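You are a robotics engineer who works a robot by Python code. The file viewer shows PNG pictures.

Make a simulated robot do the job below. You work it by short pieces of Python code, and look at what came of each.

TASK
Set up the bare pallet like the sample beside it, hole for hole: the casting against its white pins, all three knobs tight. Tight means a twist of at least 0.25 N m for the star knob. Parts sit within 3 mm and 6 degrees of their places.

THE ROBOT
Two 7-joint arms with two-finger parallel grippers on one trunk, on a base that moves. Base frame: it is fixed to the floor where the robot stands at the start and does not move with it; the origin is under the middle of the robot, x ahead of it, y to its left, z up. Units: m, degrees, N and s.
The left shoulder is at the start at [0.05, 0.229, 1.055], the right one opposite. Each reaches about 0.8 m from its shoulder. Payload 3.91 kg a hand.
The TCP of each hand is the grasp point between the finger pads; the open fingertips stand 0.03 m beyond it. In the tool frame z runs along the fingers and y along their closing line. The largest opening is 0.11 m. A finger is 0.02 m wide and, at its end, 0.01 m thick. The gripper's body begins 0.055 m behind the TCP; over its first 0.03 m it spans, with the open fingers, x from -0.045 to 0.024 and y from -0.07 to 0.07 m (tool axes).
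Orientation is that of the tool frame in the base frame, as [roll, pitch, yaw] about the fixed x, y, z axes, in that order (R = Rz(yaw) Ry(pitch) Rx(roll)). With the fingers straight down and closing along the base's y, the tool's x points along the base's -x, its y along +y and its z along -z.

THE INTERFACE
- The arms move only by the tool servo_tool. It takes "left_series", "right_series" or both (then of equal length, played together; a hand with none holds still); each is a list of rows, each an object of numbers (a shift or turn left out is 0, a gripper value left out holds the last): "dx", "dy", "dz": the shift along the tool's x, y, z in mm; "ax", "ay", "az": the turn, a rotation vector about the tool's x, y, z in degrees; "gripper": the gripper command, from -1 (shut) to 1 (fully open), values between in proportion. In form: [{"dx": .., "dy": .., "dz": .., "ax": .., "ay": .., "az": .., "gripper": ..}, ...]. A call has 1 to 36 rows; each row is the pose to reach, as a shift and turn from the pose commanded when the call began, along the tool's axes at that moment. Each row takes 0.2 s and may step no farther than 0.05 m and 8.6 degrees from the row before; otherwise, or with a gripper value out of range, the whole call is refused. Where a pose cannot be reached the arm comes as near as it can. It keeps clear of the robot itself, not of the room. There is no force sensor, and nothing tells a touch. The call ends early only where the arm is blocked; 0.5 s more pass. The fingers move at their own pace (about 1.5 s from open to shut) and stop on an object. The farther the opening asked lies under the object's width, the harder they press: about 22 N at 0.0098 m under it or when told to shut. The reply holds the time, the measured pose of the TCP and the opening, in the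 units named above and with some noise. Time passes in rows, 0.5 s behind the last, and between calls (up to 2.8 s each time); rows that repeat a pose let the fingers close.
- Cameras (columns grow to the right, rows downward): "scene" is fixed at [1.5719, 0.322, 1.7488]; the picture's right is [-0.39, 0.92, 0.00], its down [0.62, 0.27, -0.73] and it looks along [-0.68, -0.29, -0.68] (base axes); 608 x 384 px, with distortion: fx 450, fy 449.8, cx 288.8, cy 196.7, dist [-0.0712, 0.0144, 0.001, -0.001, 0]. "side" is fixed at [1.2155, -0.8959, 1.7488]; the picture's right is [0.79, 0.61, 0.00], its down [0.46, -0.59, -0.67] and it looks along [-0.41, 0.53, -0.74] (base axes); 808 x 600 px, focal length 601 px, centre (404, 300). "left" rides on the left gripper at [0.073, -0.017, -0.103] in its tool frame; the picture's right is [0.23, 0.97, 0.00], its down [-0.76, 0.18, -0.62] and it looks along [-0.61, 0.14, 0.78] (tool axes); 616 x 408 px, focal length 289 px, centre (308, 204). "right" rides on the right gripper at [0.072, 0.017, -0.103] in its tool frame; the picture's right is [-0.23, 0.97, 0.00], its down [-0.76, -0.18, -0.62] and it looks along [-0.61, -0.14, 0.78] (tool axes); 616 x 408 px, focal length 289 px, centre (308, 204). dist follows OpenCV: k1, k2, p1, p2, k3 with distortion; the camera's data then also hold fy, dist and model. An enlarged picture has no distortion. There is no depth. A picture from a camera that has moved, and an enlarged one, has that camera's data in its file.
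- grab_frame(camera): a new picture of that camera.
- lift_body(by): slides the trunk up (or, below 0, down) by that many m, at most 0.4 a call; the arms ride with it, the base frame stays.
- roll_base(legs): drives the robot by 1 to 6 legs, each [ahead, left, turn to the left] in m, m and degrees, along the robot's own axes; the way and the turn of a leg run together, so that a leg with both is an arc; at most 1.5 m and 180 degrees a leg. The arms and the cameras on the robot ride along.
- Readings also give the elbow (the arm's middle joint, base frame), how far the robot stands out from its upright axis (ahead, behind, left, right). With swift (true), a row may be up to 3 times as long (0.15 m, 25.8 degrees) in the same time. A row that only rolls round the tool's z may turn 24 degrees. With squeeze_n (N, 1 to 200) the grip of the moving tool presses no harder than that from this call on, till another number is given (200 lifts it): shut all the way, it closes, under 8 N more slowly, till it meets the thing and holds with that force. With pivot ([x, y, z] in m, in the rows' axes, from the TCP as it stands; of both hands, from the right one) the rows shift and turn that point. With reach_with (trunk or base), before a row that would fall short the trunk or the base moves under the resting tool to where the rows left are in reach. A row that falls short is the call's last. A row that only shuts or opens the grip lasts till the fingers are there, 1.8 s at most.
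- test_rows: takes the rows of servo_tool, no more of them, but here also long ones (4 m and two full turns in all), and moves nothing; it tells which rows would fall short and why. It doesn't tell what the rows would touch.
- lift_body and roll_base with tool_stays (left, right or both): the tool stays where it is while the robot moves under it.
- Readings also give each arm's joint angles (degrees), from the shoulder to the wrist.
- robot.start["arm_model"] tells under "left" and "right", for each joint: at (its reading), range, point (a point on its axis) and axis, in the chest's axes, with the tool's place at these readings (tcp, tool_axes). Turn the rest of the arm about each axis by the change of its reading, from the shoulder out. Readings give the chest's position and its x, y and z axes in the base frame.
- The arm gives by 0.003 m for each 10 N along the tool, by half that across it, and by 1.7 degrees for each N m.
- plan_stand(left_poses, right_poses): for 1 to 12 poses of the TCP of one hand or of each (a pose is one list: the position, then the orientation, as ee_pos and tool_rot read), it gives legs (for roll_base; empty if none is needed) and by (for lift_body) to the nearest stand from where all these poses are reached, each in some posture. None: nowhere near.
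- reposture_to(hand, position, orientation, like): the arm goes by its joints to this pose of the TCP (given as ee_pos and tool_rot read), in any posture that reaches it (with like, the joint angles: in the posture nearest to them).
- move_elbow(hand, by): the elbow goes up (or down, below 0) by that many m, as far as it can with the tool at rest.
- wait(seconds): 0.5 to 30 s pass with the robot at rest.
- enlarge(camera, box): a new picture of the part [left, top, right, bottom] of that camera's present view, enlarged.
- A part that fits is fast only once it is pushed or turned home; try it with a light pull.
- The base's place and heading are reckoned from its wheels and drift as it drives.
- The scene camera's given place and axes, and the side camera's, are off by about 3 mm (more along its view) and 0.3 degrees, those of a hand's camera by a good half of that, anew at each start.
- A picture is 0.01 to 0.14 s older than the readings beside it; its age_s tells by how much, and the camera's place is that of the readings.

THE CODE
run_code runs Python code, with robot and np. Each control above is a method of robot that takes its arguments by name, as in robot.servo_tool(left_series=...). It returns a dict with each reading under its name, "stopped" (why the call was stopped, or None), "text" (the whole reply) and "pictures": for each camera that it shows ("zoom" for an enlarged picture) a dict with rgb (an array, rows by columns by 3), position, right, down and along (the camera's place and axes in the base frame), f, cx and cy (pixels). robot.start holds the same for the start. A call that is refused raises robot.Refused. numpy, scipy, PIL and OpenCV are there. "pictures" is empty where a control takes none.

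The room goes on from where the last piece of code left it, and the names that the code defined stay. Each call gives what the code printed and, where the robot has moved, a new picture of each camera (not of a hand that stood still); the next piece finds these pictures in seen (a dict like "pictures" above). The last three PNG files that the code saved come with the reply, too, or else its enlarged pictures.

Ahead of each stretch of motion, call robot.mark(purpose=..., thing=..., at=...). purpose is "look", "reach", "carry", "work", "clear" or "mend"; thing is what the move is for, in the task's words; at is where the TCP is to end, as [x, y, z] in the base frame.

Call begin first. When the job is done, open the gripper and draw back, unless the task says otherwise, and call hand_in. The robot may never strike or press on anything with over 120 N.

Request:
begin()

```text
The code runs in /workdir/runs/start0.
time_s: 0.0
left_ee_pos: [0.425, 0.2242, 1.0811]
left_tool_rot: [179.9, 0.0, 180.0]
left_opening: 0.11
left_joint angles: [110.2, 46.5, -76.6, 97.4, -71.0, 115.2, -123.0]
left_elbow: [0.2614, 0.4404, 1.1376]
right_ee_pos: [0.3756, -0.1814, 1.0536]
right_tool_rot: [179.9, 0.0, 180.0]
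right_opening: 0.11
right_joint angles: [101.6, 44.3, -67.1, 110.9, -69.5, 115.2, -107.0]
right_elbow: [0.279, -0.4309, 1.1121]
trunk travel left (down, up): [-0.275, 0.228]
robot x, y, heading: [-0.002, 0.0001, -0.2]
stands out: [0.472, 0.295, 0.508, 0.5]
chest position: [-0.0002, -0.0, 1.0543]
chest axes: [[1.0, 0.0, 0.0], [0.0, 1.0, 0.0], [0.0, 0.0, 1.0]]
at 0 s; pictures: scene, right, left, side
```

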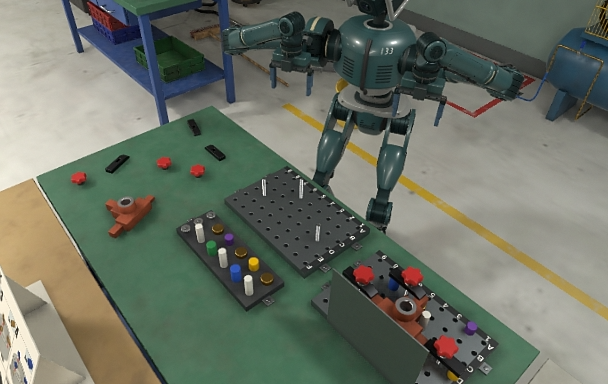

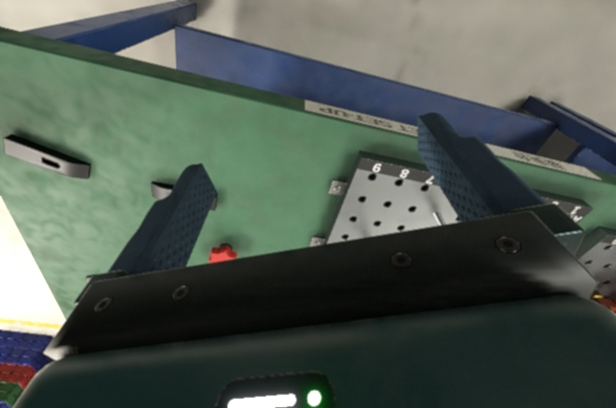

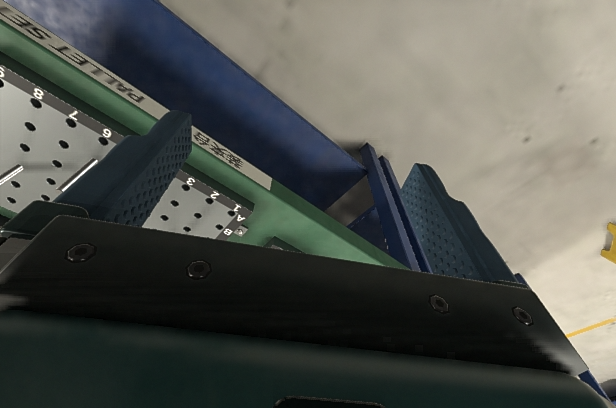

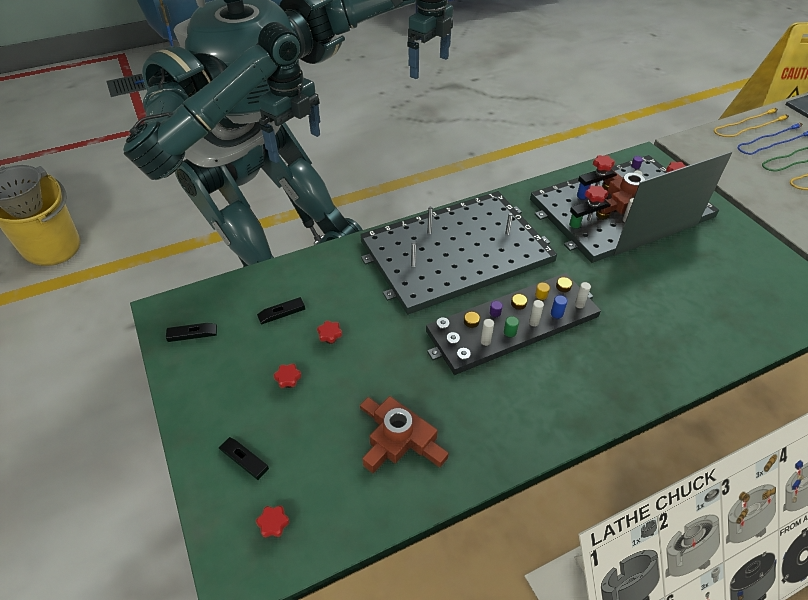

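```python
import numpy as np, cv2, os
from PIL import Image
print(robot.start.keys())
print(robot.start['arm_model'])
print(robot.start['text'])
def Z(cam,box,name=None):
    r=robot.enlarge(camera=cam,box=box)
    p=r['pictures']['zoom']
    if name: Image.fromarray(p['rgb']).save(name)
    return p
z1=Z('scene',[310,240,510,384],'a.png')
z2=Z('side',[520,130,740,280],'b.png')
z3=Z('side',[410,260,620,390],'c.png')
print({k:v for k,v in z1.items() if k!='rgb'}, z1['rgb'].shape)
```

```text
dict_keys(['stopped', 'text', 'time_s', 'left_ee_pos', 'left_tool_rot', 'left_opening', 'left_joint angles', 'left_elbow', 'right_ee_pos', 'right_tool_rot', 'right_opening', 'right_joint angles', 'right_elbow', 'trunk travel left (down, up)', 'robot x, y, heading', 'stands out', 'chest position', 'chest axes', 'pictures', 'arm_model'])
{'left': {'at': [110.18, 46.46, -76.65, 97.43, -70.95, 115.16, -123.03], 'range': [[-66.0, 170.0], [-23.0, 147.0], [-147.0, 147.0], [2.0, 144.0], [-164.0, 164.0], [-115.0, 115.0], [-172.0, 172.0]], 'point': [[0.05, 0.1646, 0.0], [0.05, 0.229, 0.0], [0.1101, 0.2964, 0.0221], [0.2621, 0.4403, 0.0829], [0.3238, 0.3802, 0.1296], [0.4245, 0.2255, 0.2164], [0.4245, 0.2254, 0.1614]], 'axis': [[0.0, -1.0, 0.0], [-0.345, 0.0, 0.9386], [-0.6465, -0.7249, -0.2377], [0.4929, -0.1591, -0.8554], [-0.4938, 0.7583, -0.4255], [0.838, 0.5456, -0.0001], [-0.0001, 0.0004, 1.0]], 'slides': [False, False, False, False, False, False, False], 'tcp': [0.4246, 0.2254, 0.0264], 'tool_axes': [[-1.0, -0.0006, -0.0001], [-0.0006, 1.0, -0.0004], [0.0001, -0.0004, -1.0]]}, 'right': {'at': [101.64, 44.26, -67.14, 110.91, -69.48, 115.16, -107.01], 'range': [[-66.0, 170.0], [-23.0, 147.0], [-147.0, 147.0], [2.0, 144.0], [-164.0, 164.0], [-115.0, 115.0], [-172.0, 172.0]], 'point': [[0.05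, -0.1646, 0.0], [0.05, -0.229, 0.0], [0.1152, -0.2939, 0.0134], [0.2785, -0.4321, 0.055], [0.3209, -0.3574, 0.1021], [0.375, -0.1808, 0.1889], [0.3749, -0.1808, 0.1339]], 'axis': [[0.0, -1.0, 0.0], [0.2017, 0.0, -0.9794], [0.7015, -0.6979, 0.1445], [-0.4514, -0.2783, 0.8478], [0.2647, 0.8656, 0.4251], [-0.9563, 0.2924, 0.0002], [-0.0002, -0.0001, -1.0]], 'slides': [False, False, False, False, False, False, False], 'tcp': [0.3749, -0.1808, -0.0011], 'tool_axes': [[-1.0, -0.0002, 0.0002], [-0.0002, 1.0, -0.0001], [-0.0002, -0.0001, -1.0]]}}
time_s: 0.0
left_ee_pos: [0.425, 0.2242, 1.0811]
left_tool_rot: [179.9, 0.0, 180.0]
left_opening: 0.11
left_joint angles: [110.2, 46.5, -76.6, 97.4, -71.0, 115.2, -123.0]
left_elbow: [0.2614, 0.4404, 1.1376]
right_ee_pos: [0.3756, -0.1814, 1.0536]
right_tool_rot: [179.9, 0.0, 180.0]
right_opening: 0.11
right_joint angles: [101.6, 44.3, -67.1, 110.9, -69.5, 115.2, -107.0]
right_elbow: [0.279, -0.4309, 1.1121]
trunk travel left (down, up): [-0.275, 0.228]
robot x, y, heading: [-0.002, 0.0001, -0.2]
stands out: [0.472, 0.295, 0.508, 0.5]
chest position: [-0.0002, -0.0, 1.0543]
chest axes: [[1.0, 0.0, 0.0], [0.0, 1.0, 0.0], [0.0, 0.0, 1.0]]
{'position': array([1.5719, 0.322 , 1.7488]), 'right': array([-0.3918,  0.92  ,  0.    ]), 'down': array([ 0.6242,  0.2658, -0.7347]), 'along': array([-0.6759, -0.2879, -0.6784]), 'f': 1156.8, 'cx': -16.3, 'cy': -111.5, 'age_s': 0.112} (384, 608, 3)
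at 0 s; pictures: a.png, b.png, c.png
```

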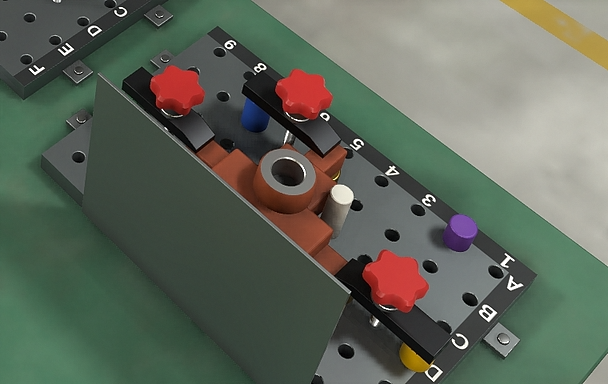

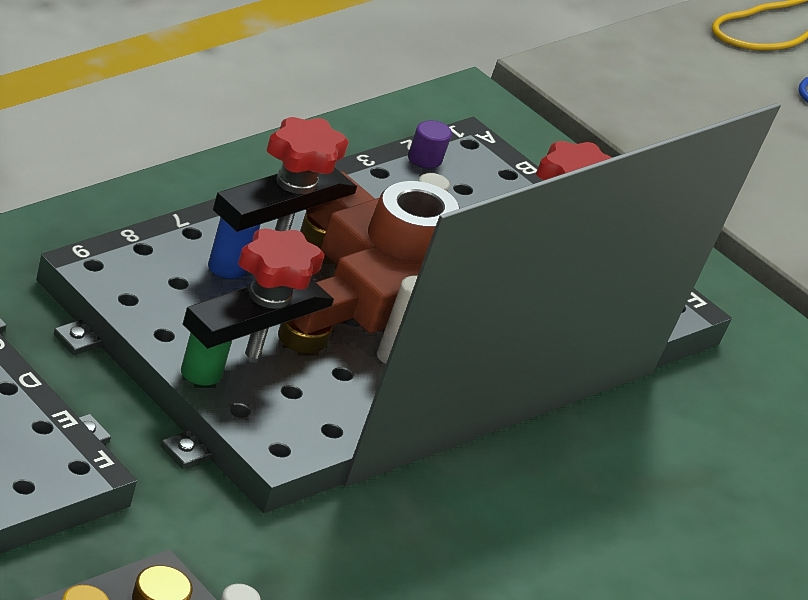

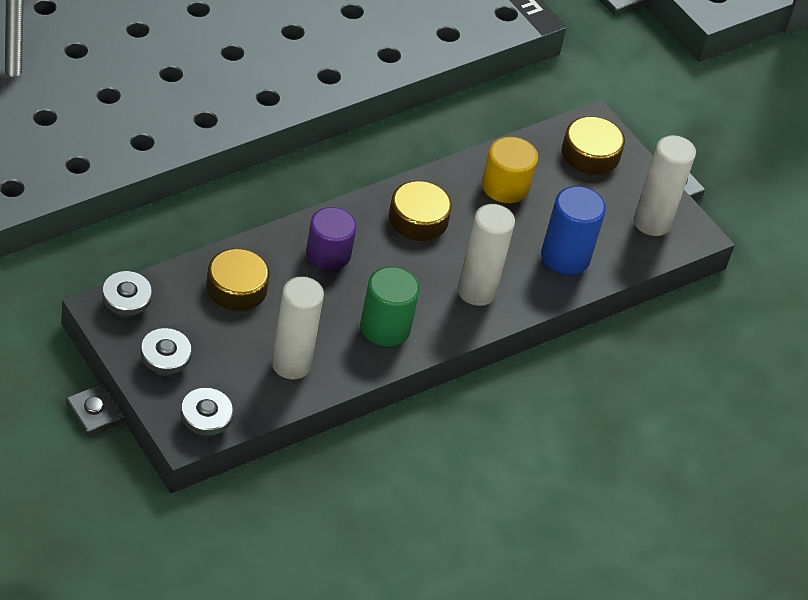

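```python
z4=Z('side',[350,180,570,320],'a.png')
z5=Z('scene',[215,155,385,285],'b.png')
z6=Z('side',[340,380,470,480],'c.png')
```

```text
at 0 s; pictures: a.png, b.png, c.png
```

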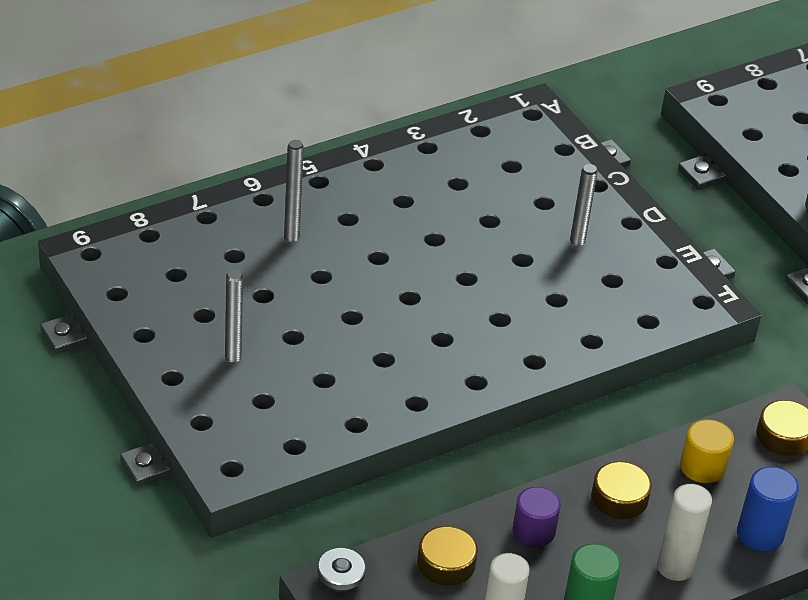

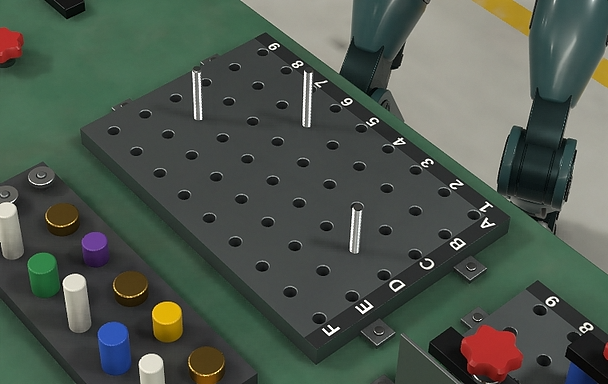

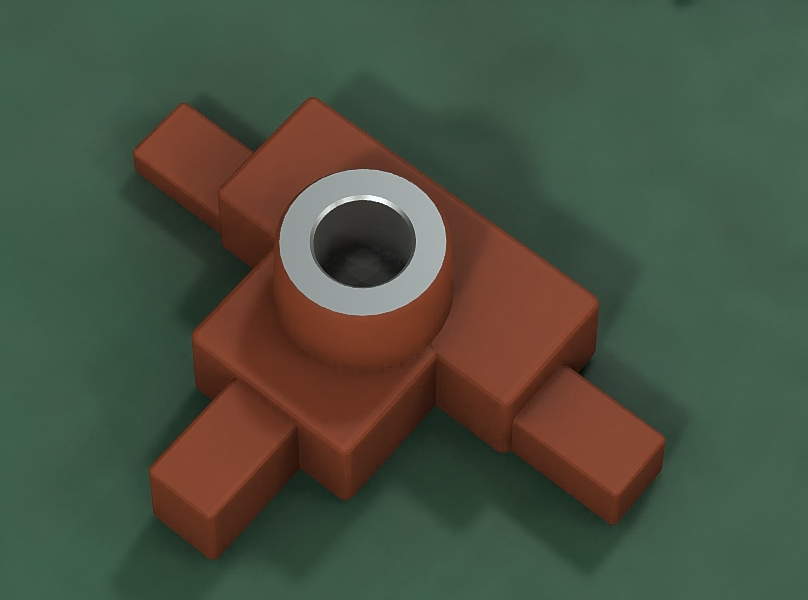

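```python
z7=Z('side',[155,280,355,400],'a.png')
z8=Z('side',[200,420,340,550],'b.png')
z9=Z('scene',[60,110,240,245],'c.png')
```

```text
at 0 s; pictures: a.png, b.png, c.png
```

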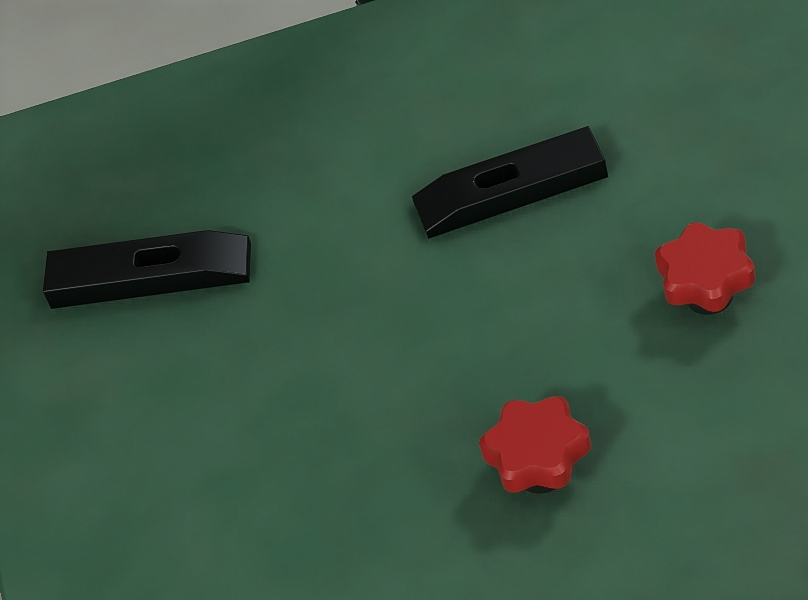

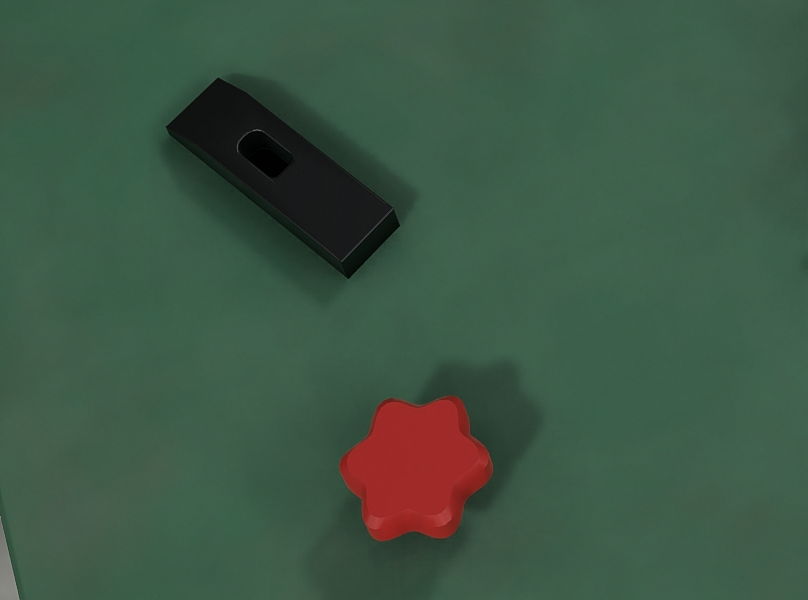

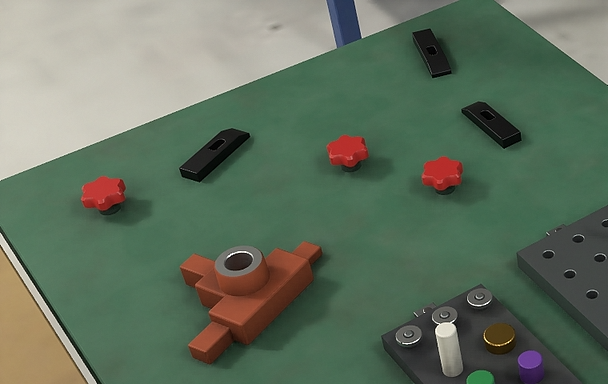

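```python
def ray(p,u,v):
    d=p['along']+p['right']*(u-p['cx'])/p['f']+p['down']*(v-p['cy'])/p['f']
    return np.array(p['position']),d/np.linalg.norm(d)
def proj(p,X):
    X=np.asarray(X,float)-p['position']
    z=X@p['along']
    return np.stack([p['cx']+p['f']*(X@p['right'])/z,p['cy']+p['f']*(X@p['down'])/z],-1)
def tri(*obs):
    A=np.zeros((3,3));b=np.zeros(3)
    rs=[ray(*o) for o in obs]
    for o,d in rs:
        M=np.eye(3)-np.outer(d,d);A+=M;b+=M@o
    X=np.linalg.solve(A,b)
    return X,[round(float(np.linalg.norm(np.cross(X-o,d)))*1000,1) for o,d in rs]
def onz(p,u,v,z):
    o,d=ray(p,u,v);return o+d*(z-o[2])/d[2]
np.set_printoptions(precision=4,suppress=True,linewidth=160)
for n,a,b in [('A1',(532,115),(474,215)),('A9',(90.5,255),(262,52)),('F9',(231.5,469),(113.5,130.5)),('F1',(703,302),(319,318)),
  ('stud B6 top',(295,144),(308,72)),('stud D8 top',(234,277),(197,72)),('stud D2 top',(590,169),(357,206))]:
    print(n,tri((z4,*a),(z5,*b)))
print({k:v for k,v in robot.start['pictures']['scene'].items() if k!='rgb'})
print({k:v for k,v in robot.start['pictures']['side'].items() if k!='rgb'})
print({k:v for k,v in robot.start['pictures']['left'].items() if k!='rgb'})
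print({k:v for k,v in robot.start['pictures']['right'].items() if k!='rgb'})
```

```text
A1 (array([0.6824, 0.1591, 0.8165]), [3.1, 3.1])
A9 (array([ 0.538 , -0.1273,  0.8177]), [2.5, 2.5])
F9 (array([ 0.7163, -0.2175,  0.8186]), [2.1, 2.1])
F1 (array([0.8612, 0.068 , 0.8182]), [2.7, 2.7])
stud B6 top (array([ 0.6278, -0.0373,  0.891 ]), [4.0, 4.0])
stud D8 top (array([ 0.6625, -0.1446,  0.8814]), [3.2, 3.2])
stud D2 top (array([0.7719, 0.0683, 0.8772]), [2.5, 2.5])
{'position': array([1.5719, 0.322 , 1.7488]), 'right': array([-0.3918,  0.92  ,  0.    ]), 'down': array([ 0.6242,  0.2658, -0.7347]), 'along': array([-0.6759, -0.2879, -0.6784]), 'f': 450.0, 'cx': 288.8, 'cy': 196.7, 'fy': 449.8, 'dist': array([-0.0712,  0.0144,  0.001 , -0.001 ,  0.    ]), 'model': 'radial', 'age_s': 0.112}
{'position': array([ 1.2155, -0.8959,  1.7488]), 'right': array([0.7912, 0.6116, 0.    ]), 'down': array([ 0.4555, -0.5893, -0.6673]), 'along': array([-0.4081,  0.528 , -0.7448]), 'f': 601.2, 'cx': 404.0, 'cy': 300.0, 'age_s': 0.071}
{'position': array([0.3519, 0.2084, 1.1849]), 'right': array([-0.228 ,  0.9737, -0.0004]), 'down': array([0.7617, 0.1787, 0.6228]), 'along': array([ 0.6064,  0.1417, -0.7823]), 'f': 289.0, 'cx': 308.0, 'cy': 204.0, 'age_s': 0.036}
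{'position': array([ 0.3021, -0.1649,  1.1587]), 'right': array([ 0.2289,  0.9734, -0.0014]), 'down': array([ 0.7609, -0.178 ,  0.624 ]), 'along': array([ 0.6072, -0.1439, -0.7815]), 'f': 289.0, 'cx': 308.0, 'cy': 204.0, 'age_s': 0.031}
at 0 s; pictures: none, as the robot has not moved
```

```python
s1=Z('scene',[345,255,446,319],'a.png')
s2=Z('scene',[405,300,506,384],'b.png')
s3=Z('side',[545,145,680,245],'c.png')
for s in (s1,s2,s3): print(s['f'],s['cx'],s['cy'],s['rgb'].shape)
```

```text
2637.1 -328.4 -342.7 (384, 608, 3)
1952.6 -435.8 -451.9 (384, 608, 3)
3598.5 -843.9 928.4 (600, 808, 3)
at 0 s; pictures: a.png, b.png, c.png
```

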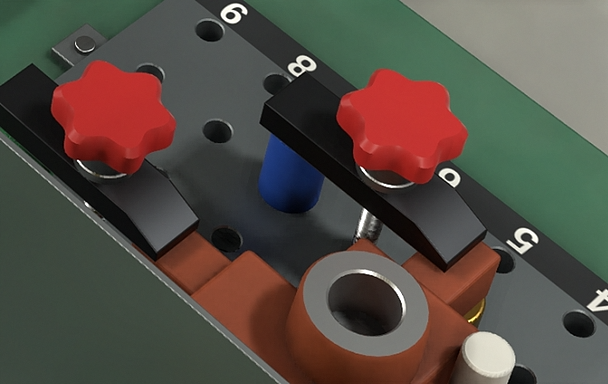

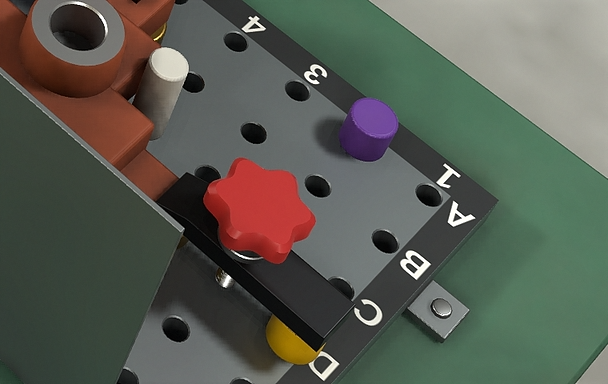

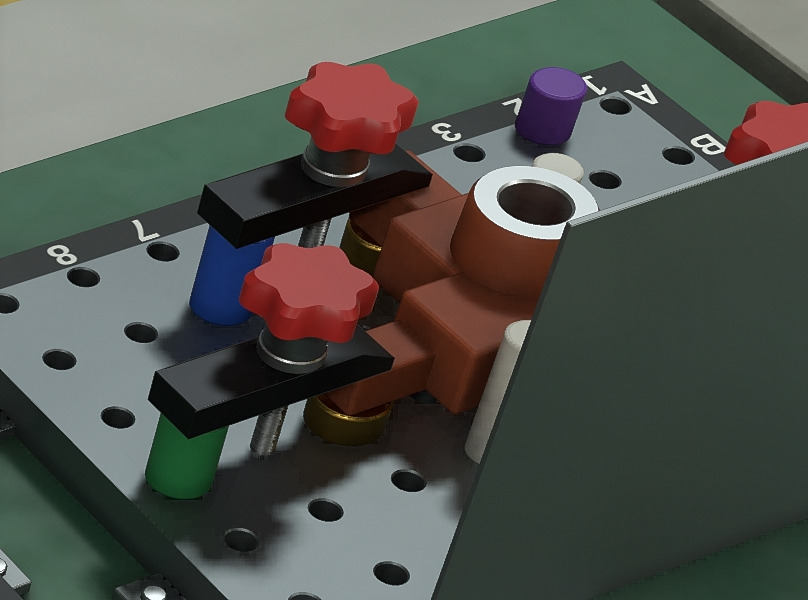

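```python
def mosaic(cam,box,zoom=6):
    base=robot.start['pictures'][cam]
    H,W=base['rgb'].shape[:2]
    tw,th=W/zoom,H/zoom
    tiles=[]
    nx=max(1,int(np.ceil((box[2]-box[0]-tw)/(tw*0.85)))+1); ny=max(1,int(np.ceil((box[3]-box[1]-th)/(th*0.85)))+1)
    for y in np.linspace(box[1],max(box[1],box[3]-th),ny):
        for x in np.linspace(box[0],max(box[0],box[2]-tw),nx):
            tiles.append(robot.enlarge(camera=cam,box=[float(x),float(y),float(min(W,x+tw)),float(min(H,y+th))])['pictures']['zoom'])
    F=base['f']*zoom
    x0=min(-t['cx']/t['f'] for t in tiles);x1=max((W-t['cx'])/t['f'] for t in tiles)
    y0=min(-t['cy']/t['f'] for t in tiles);y1=max((H-t['cy'])/t['f'] for t in tiles)
    w,h=int((x1-x0)*F),int((y1-y0)*F)
    out=np.zeros((h,w,3),np.float32);wt=np.zeros((h,w),np.float32)
    cx,cy=-x0*F,-y0*F
    yy,xx=np.mgrid[0:H,0:W]
    ww=(np.minimum(np.minimum(xx+1,W-xx),np.minimum(yy+1,H-yy)).astype(np.float32))**2
    for t in tiles:
        s=F/t['f']
        M=np.array([[s,0,cx-s*t['cx']+0.5*(s-1)],[0,s,cy-s*t['cy']+0.5*(s-1)]])
        a=cv2.warpAffine(t['rgb'].astype(np.float32),M,(w,h),flags=cv2.INTER_CUBIC,borderMode=cv2.BORDER_REPLICATE)
        b=cv2.warpAffine(ww,M,(w,h))
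        out+=a*b[...,None];wt+=b
    out=np.clip(out/np.maximum(wt,1e-6)[...,None],0,255).astype(np.uint8)
    p={k:np.array(tiles[0][k]) for k in('position','right','down','along')}
    p.update(rgb=out,f=F,cx=cx,cy=cy)
    return p
import time
t=time.time()
MS=mosaic('side',[150,130,740,560]); print(time.time()-t,MS['rgb'].shape)
MC=mosaic('scene',[60,110,510,384]); print(time.time()-t,MC['rgb'].shape)
Image.fromarray(MS['rgb']).save('MS0.png');Image.fromarray(MC['rgb']).save('MC0.png')
import pickle
pickle.dump((MS,MC),open('m0.pkl','wb'))
```

```text
39.777769565582275 (2580, 3539, 3)
63.764934062957764 (1691, 2785, 3)
at 0 s; pictures: none, as the robot has not moved
```

View /workdir/runs/start0/MS0.png

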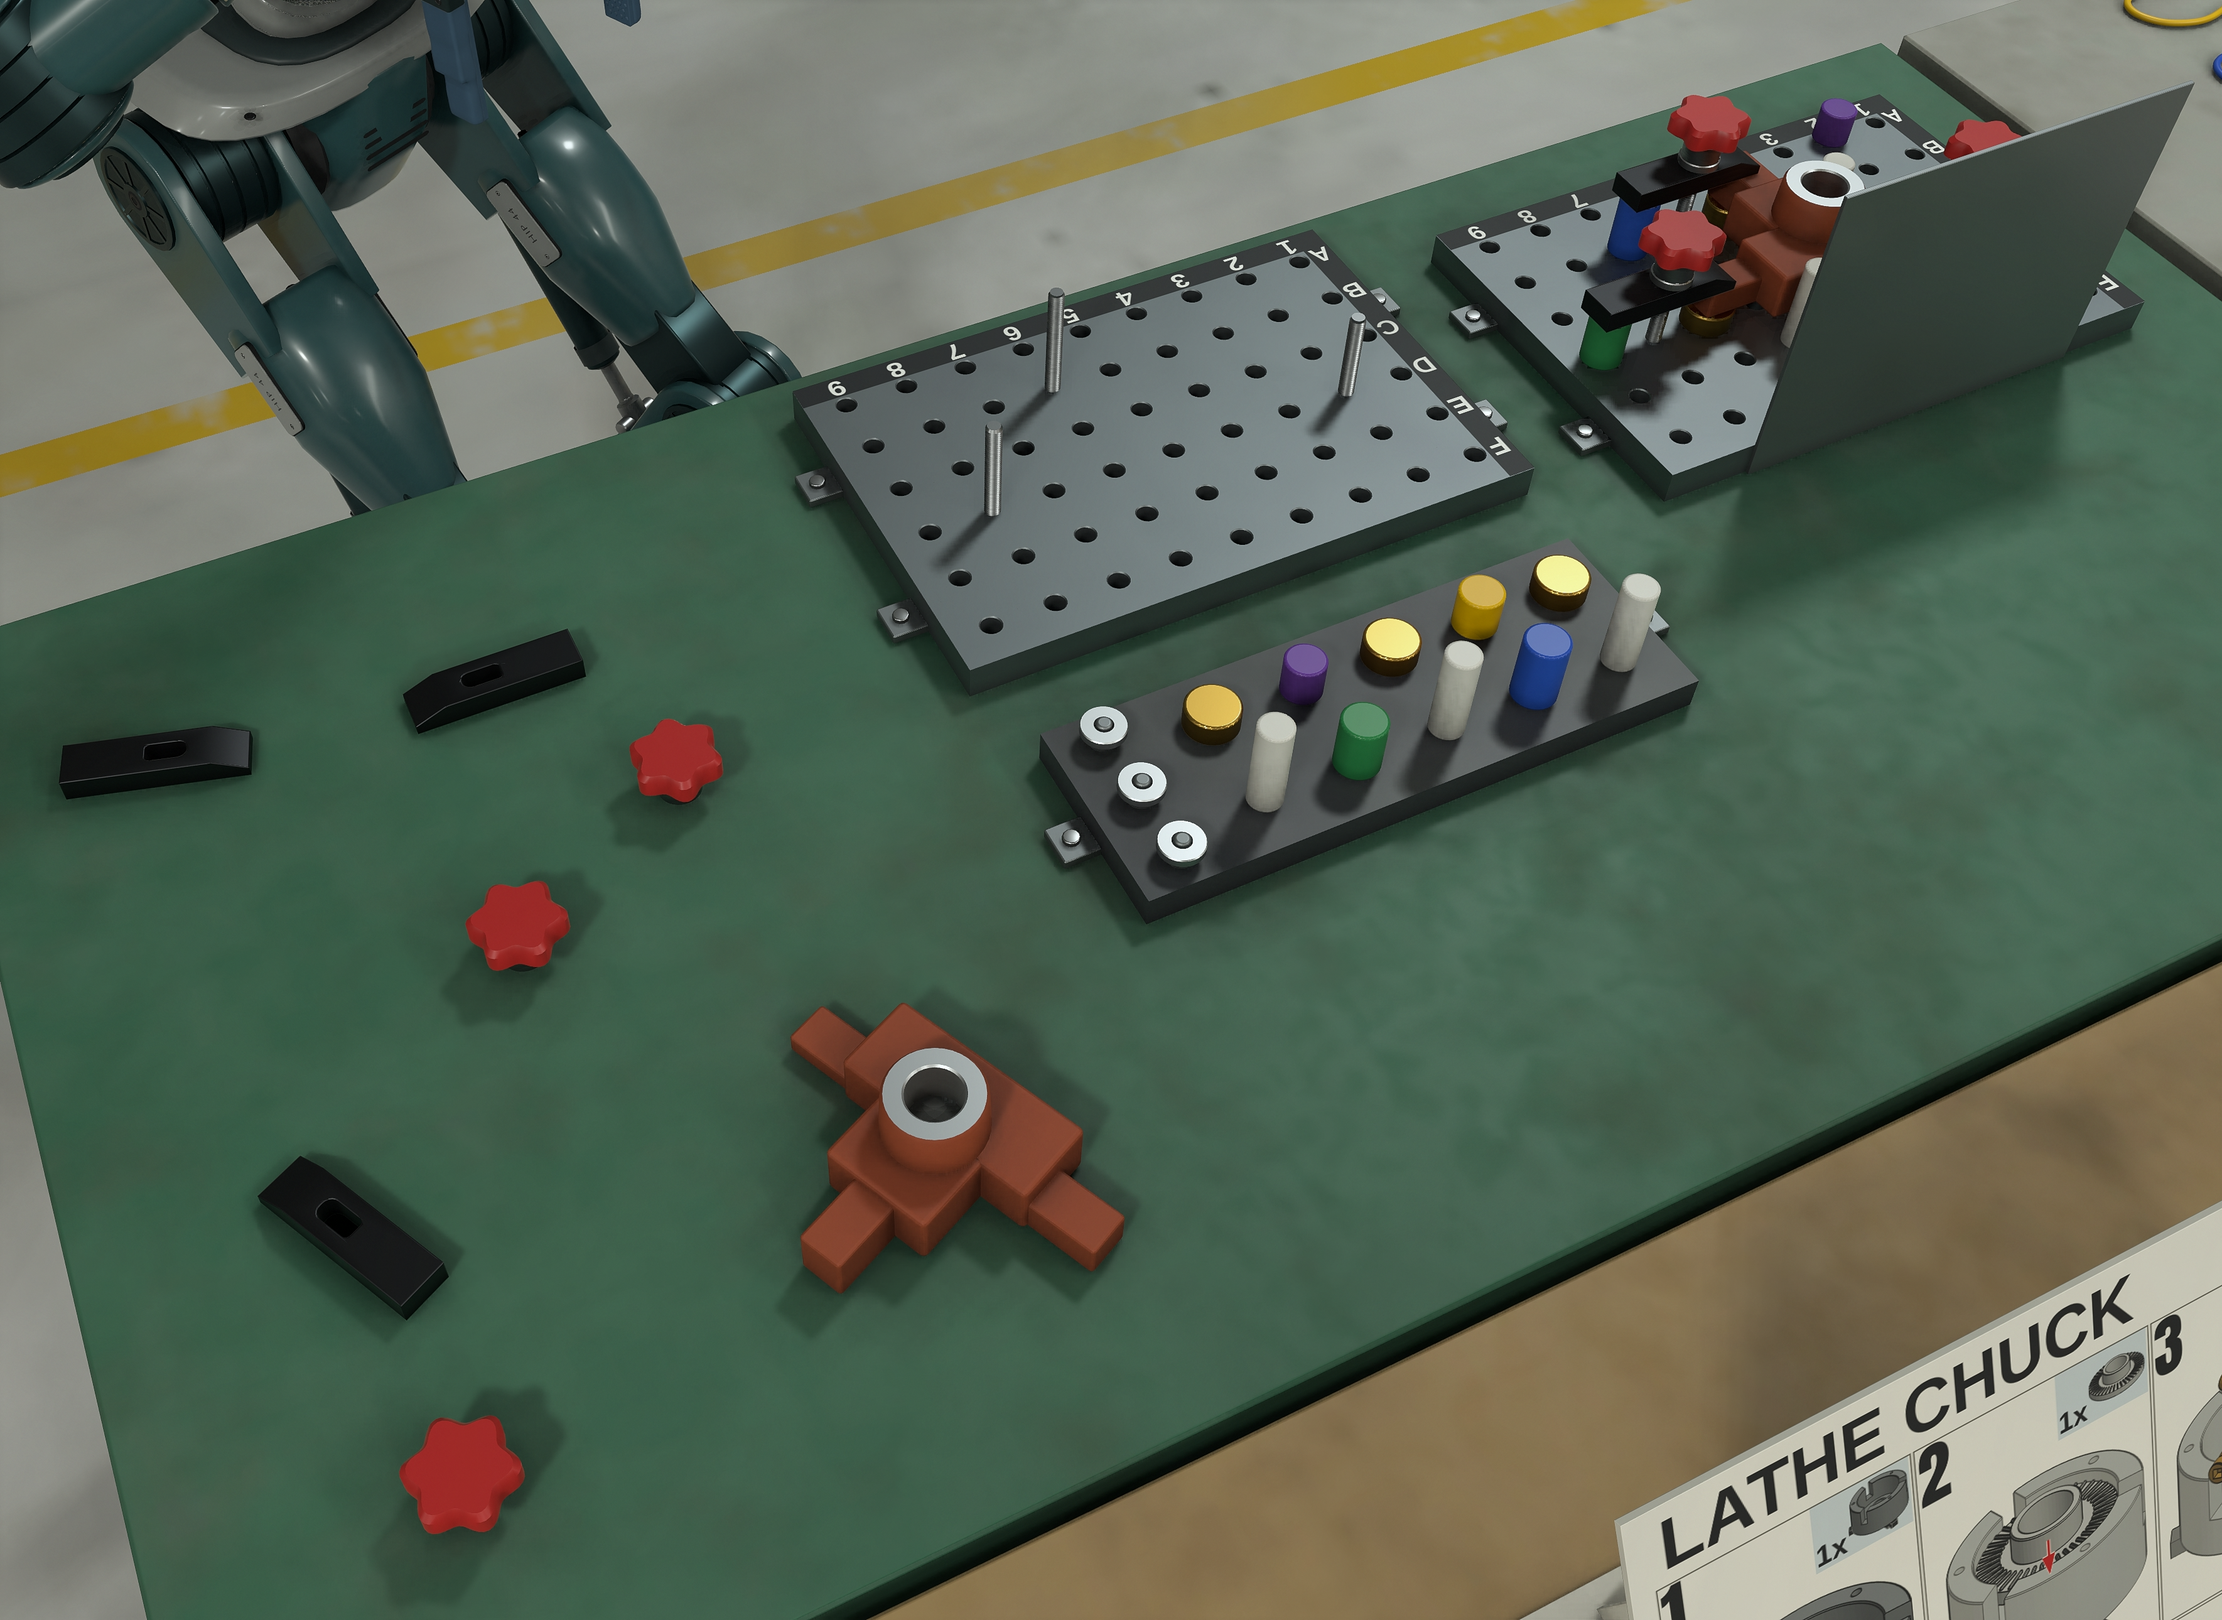

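```python
def crop(p,c,r,s=1,name=None,gain=1.0,gamma=1.0):
    if np.isscalar(r): r=(r,r)
    x0,y0=int(c[0]-r[0]),int(c[1]-r[1])
    M=np.array([[s,0,-x0*s+0.5*(s-1)],[0,s,-y0*s+0.5*(s-1)]],float)
    a=cv2.warpAffine(p['rgb'],M,(int(2*r[0]*s),int(2*r[1]*s)),flags=cv2.INTER_CUBIC)
    if gain!=1 or gamma!=1: a=np.clip(255*(a/255.*gain)**gamma,0,255).astype(np.uint8)
    q={k:p[k] for k in('position','right','down','along')}
    q.update(rgb=a,f=p['f']*s,cx=(p['cx']-x0)*s,cy=(p['cy']-y0)*s)
    if name: Image.fromarray(a).save(name)
    return q
k=3539/2266
crop(MS,(1060*k,540*k),(160,120),3,'a.png',gamma=0.6)
crop(MS,(1190*k,790*k),(200,160),2.5,'b.png',gamma=0.6)
c=proj(MC,[0.80,-0.02,0.818]);crop(MC,c,(160,120),3,'c.png',gamma=0.6);
```

```text
at 0 s; pictures: a.png, b.png, c.png
```

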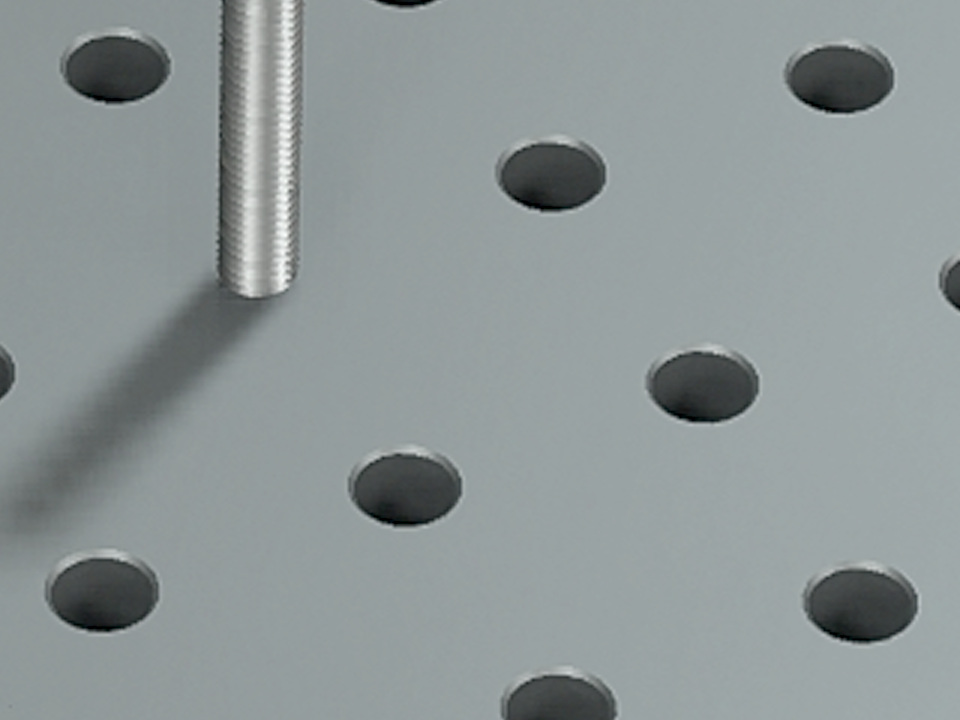

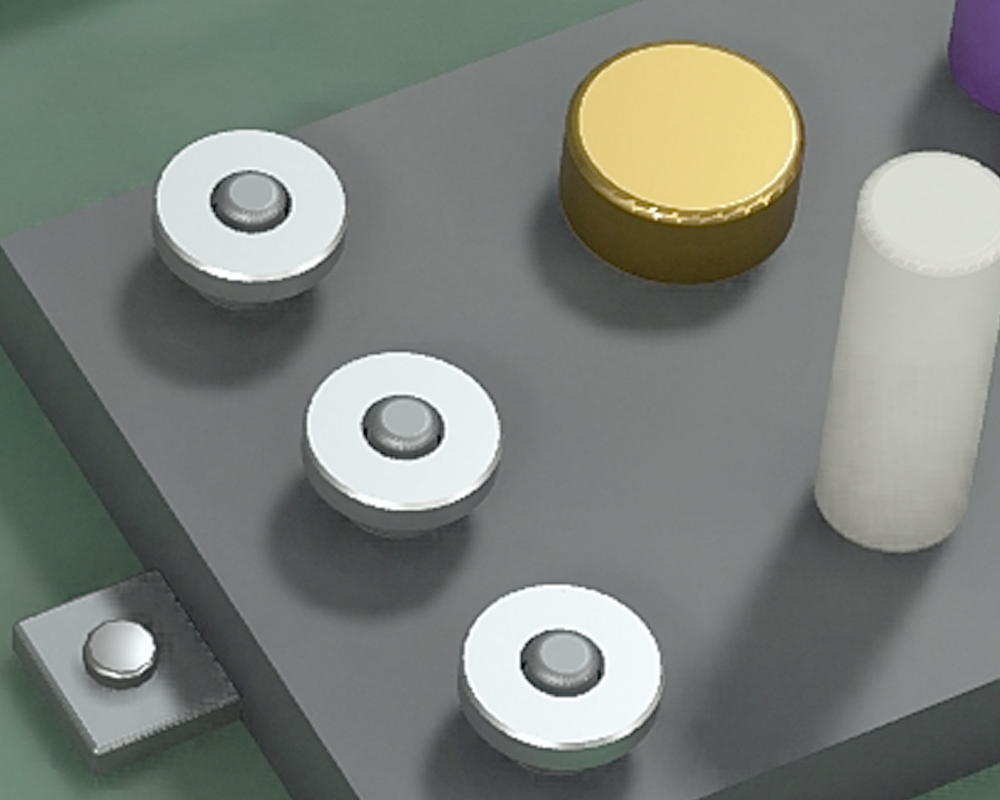

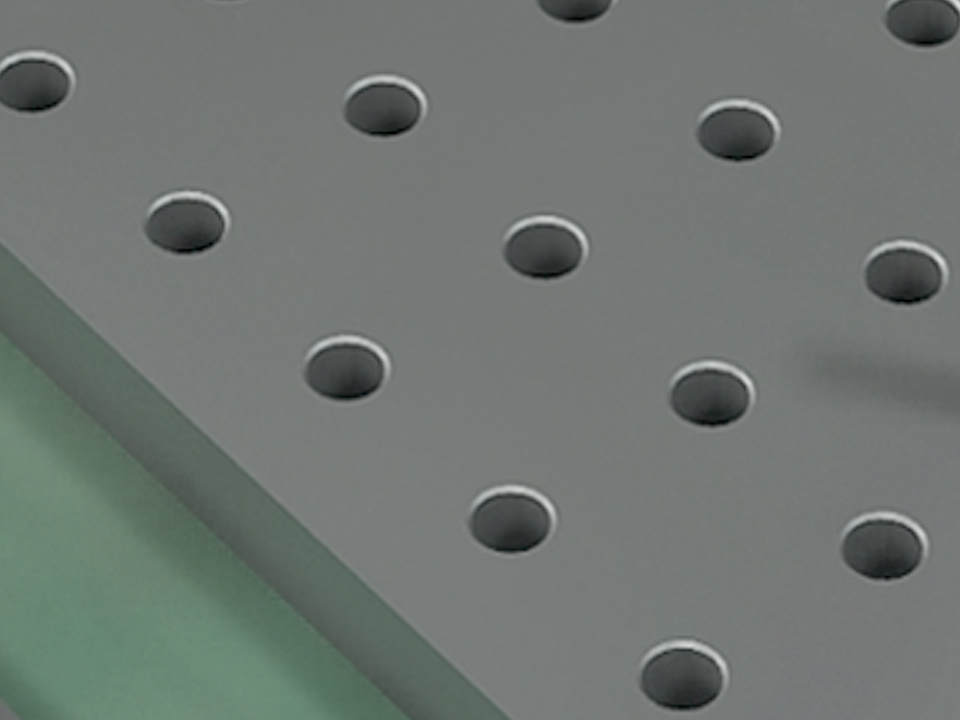

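```python
from scipy.optimize import least_squares
from scipy.spatial.transform import Rotation as Rot
from scipy.ndimage import map_coordinates, gaussian_filter
def Rz(a): a=np.radians(a);return np.array([[np.cos(a),-np.sin(a),0],[np.sin(a),np.cos(a),0],[0,0,1]])
def hole(name): return np.array([0.04*'ABCDEF'.index(name[0]),-0.04*(int(name[1])-1),0.])
ALL=[r+str(c) for r in 'ABCDEF' for c in range(1,10)]
def xf(p,R,t):  # camera into another frame: X' = R X + t
    q=dict(p);q['position']=R@np.array(p['position'])+t
    for k in('right','down','along'): q[k]=R@np.array(p[k])
    return q
def ortho(p):
    q=dict(p);M=np.array([p['right'],p['down'],p['along']]);U,_,V=np.linalg.svd(M);M=U@V
    q['right'],q['down'],q['along']=M;return q
def gray(p):
    if 'g' not in p: p['g']=p['rgb'].astype(np.float32).mean(2)
    return p['g']
def samp(p,X,img=None):
    uv=proj(p,X);g=gray(p) if img is None else img
    return map_coordinates(g,[uv[...,1]-0.5,uv[...,0]-0.5],order=1,mode='nearest')
def find_hole(p,c,R0=0.0062,it=3):
    c=np.array(c,float)
    # coarse: dark centroid
    g=np.linspace(-0.012,0.012,61);gx,gy=np.meshgrid(g,g)
    P=c+np.stack([gx,gy,0*gx],-1);I=samp(p,P);bg=np.median(I)
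    m=(I<0.6*bg)
    if not 250<m.sum()<900: return None
    c=P[m].mean(0)
    th=np.linspace(0,2*np.pi,72,endpoint=False);rr=np.linspace(0.009,0.004,101)
    D=np.stack([np.cos(th),np.sin(th),0*th],-1)
    for _ in range(it):
        I=samp(p,c+D[:,None]*rr[None,:,None]);b=np.median(I[:,:25],1)[:,None]
        d=np.abs(I-b)/b
        pts=[]
        for i in range(72):
            j=np.argmax(d[i]>0.12)
            if j<20: continue
            pk=d[i,j:j+14].max();jj=np.argmax(d[i]>0.5*pk)
            if jj<1: continue
            f=(0.5*pk-d[i,jj-1])/(d[i,jj]-d[i,jj-1]+1e-9)
            pts.append(c+D[i]*(rr[jj-1]+f*(rr[jj]-rr[jj-1])))
        if len(pts)<45: return None
        pts=np.array(pts)
        s=least_squares(lambda x:(np.linalg.norm(pts[:,:2]-x[:2],axis=1)-x[2])*1000,[c[0],c[1],R0],loss='cauchy',f_scale=0.1)
        c[:2]=s.x[:2]
    return c,s.x[2],np.median(np.abs(s.fun))
YAW0=-26.8;O0=np.array([0.6824,0.1591,0.8175])
Rb=Rz(YAW0)
MSp=xf(ortho(MS),Rb.T,-Rb.T@O0);MCp=xf(ortho(MC),Rb.T,-Rb.T@O0)
obs={}
for nm,p in(('S',MSp),('C',MCp)):
    o={}
    for h in ALL:
        r=find_hole(p,hole(h))
        if r and r[2]<0.15: o[h]=r
    obs[nm]=o
    print(nm,len(o),np.mean([v[1] for v in o.values()]),np.mean([v[0]-hole(h) for h,v in o.items()],0),np.std([v[0]-hole(h) for h,v in o.items()],0))
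# sample pallet
print(onz(MSp,1519*k,252*k,0),onz(MSp,1714*k,445*k,0),onz(MSp,1912*k,125*k,0))
print(onz(MSp,863*k,413*k,0),onz(MSp,1011*k,637*k,0),onz(MSp,1325*k,267*k,0))
```

```text
S 43 0.006772434537253846 [-0.0039  0.0005  0.    ] [0.0003 0.0002 0.    ]
C 40 0.00680923820379829 [0.0027 0.0009 0.    ] [0.0007 0.0006 0.    ]
[ 0.0367  0.1209 -0.    ] [0.237  0.1211 0.    ] [0.037  0.4411 0.    ]
[-0.0043 -0.32    0.    ] [ 0.196  -0.3197  0.    ] [-0.0038  0.0007  0.    ]
at 0 s; pictures: none, as the robot has not moved
```

```python
SO=np.array([0.041,0.4405,0])
meas={'S':[],'C':[]}
for nm,p,off in(('S',MSp,np.array([-0.0039,0.0005,0])),('C',MCp,np.array([0.0027,0.0009,0]))):
    for h,v in obs[nm].items(): meas[nm].append((0,h,proj(p,v[0])))
    got=[]
    for h in ALL:
        r=find_hole(p,hole(h)+SO+off)
        if r and r[2]<0.15 and abs(r[1]-0.0068)<0.0004: meas[nm].append((1,h,proj(p,r[0])));got.append(h)
    print(nm,got)
def pert(p,x):
    q=dict(p);R=Rot.from_rotvec(x[3:6]).as_matrix();q['position']=p['position']+x[:3]
    for kk in('right','down','along'): q[kk]=R@p[kk]
    return q
def res(x):
    r=[]
    for nm,p,xx in(('S',MSp,x[:6]),('C',MCp,x[6:12])):
        q=pert(p,xx)
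        for w,h,uv in meas[nm]:
            X=hole(h) if w==0 else Rz(x[14])@hole(h)+SO+[x[12],x[13],0]
            r+=list((proj(q,X)-uv)/0.3)
        r+=list(xx[:3]/0.01)+list(xx[3:]/0.01)
    return np.array(r)
s=least_squares(res,np.zeros(15),loss='soft_l1')
print(s.x,np.sqrt(np.mean(s.fun**2))*0.3)
J=s.jac;print(np.sqrt(np.diag(np.linalg.inv(J.T@J))))
S=pert(MSp,s.x[:6]);C=pert(MCp,s.x[6:12]);SO=SO+[s.x[12],s.x[13],0];print(SO)
# pallet in the base frame from the given poses
def res2(x):
    R=Rz(x[3]);r=[]
    for q,g in((S,ortho(MS)),(C,ortho(MC))):
        r+=list((R@q['position']+x[:3]-g['position'])/0.003)
        M=np.array([R@q[a] for a in('right','down','along')]).T@np.array([g[a] for a in('right','down','along')])
        r+=list(Rot.from_matrix(M).as_rotvec()/np.radians(0.2))
    return r
s2=least_squares(res2,[*O0,YAW0]);print(s2.x,s2.fun)
```

```text
S ['B2', 'B9', 'C9', 'F8', 'F9']
C ['A1', 'B2', 'B3', 'B4', 'B8', 'B9', 'F9']
[ 0.0018  0.0003 -0.0043  0.0015  0.0005  0.0005  0.0017 -0.0008 -0.0016  0.0026  0.0068  0.0035 -0.001  -0.0005  0.0056] 0.06967639413694585
[0.0004 0.0003 0.0004 0.0003 0.0003 0.0002 0.0006 0.0004 0.0005 0.0004 0.0005 0.0003 0.0001 0.0001 0.0201]
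[0.04 0.44 0.  ]
[  0.6816   0.1611   0.8204 -26.8774] [-0.1835  0.2328 -0.4463  0.4376 -0.0739 -0.245   0.1835 -0.2328  0.4463  1.538   1.4076  0.6016]
at 0 s; pictures: none, as the robot has not moved
```

```python
PAL=s2.x.copy()
cS=crop(S,proj(S,[0.34,-0.16,0.01]),(600,340),1,'a.png',gamma=0.7)
cC=crop(C,proj(C,[0.34,-0.16,0.01]),(380,340),1.5,'b.png',gamma=0.7)
```

```text
at 0 s; pictures: a.png, b.png
```

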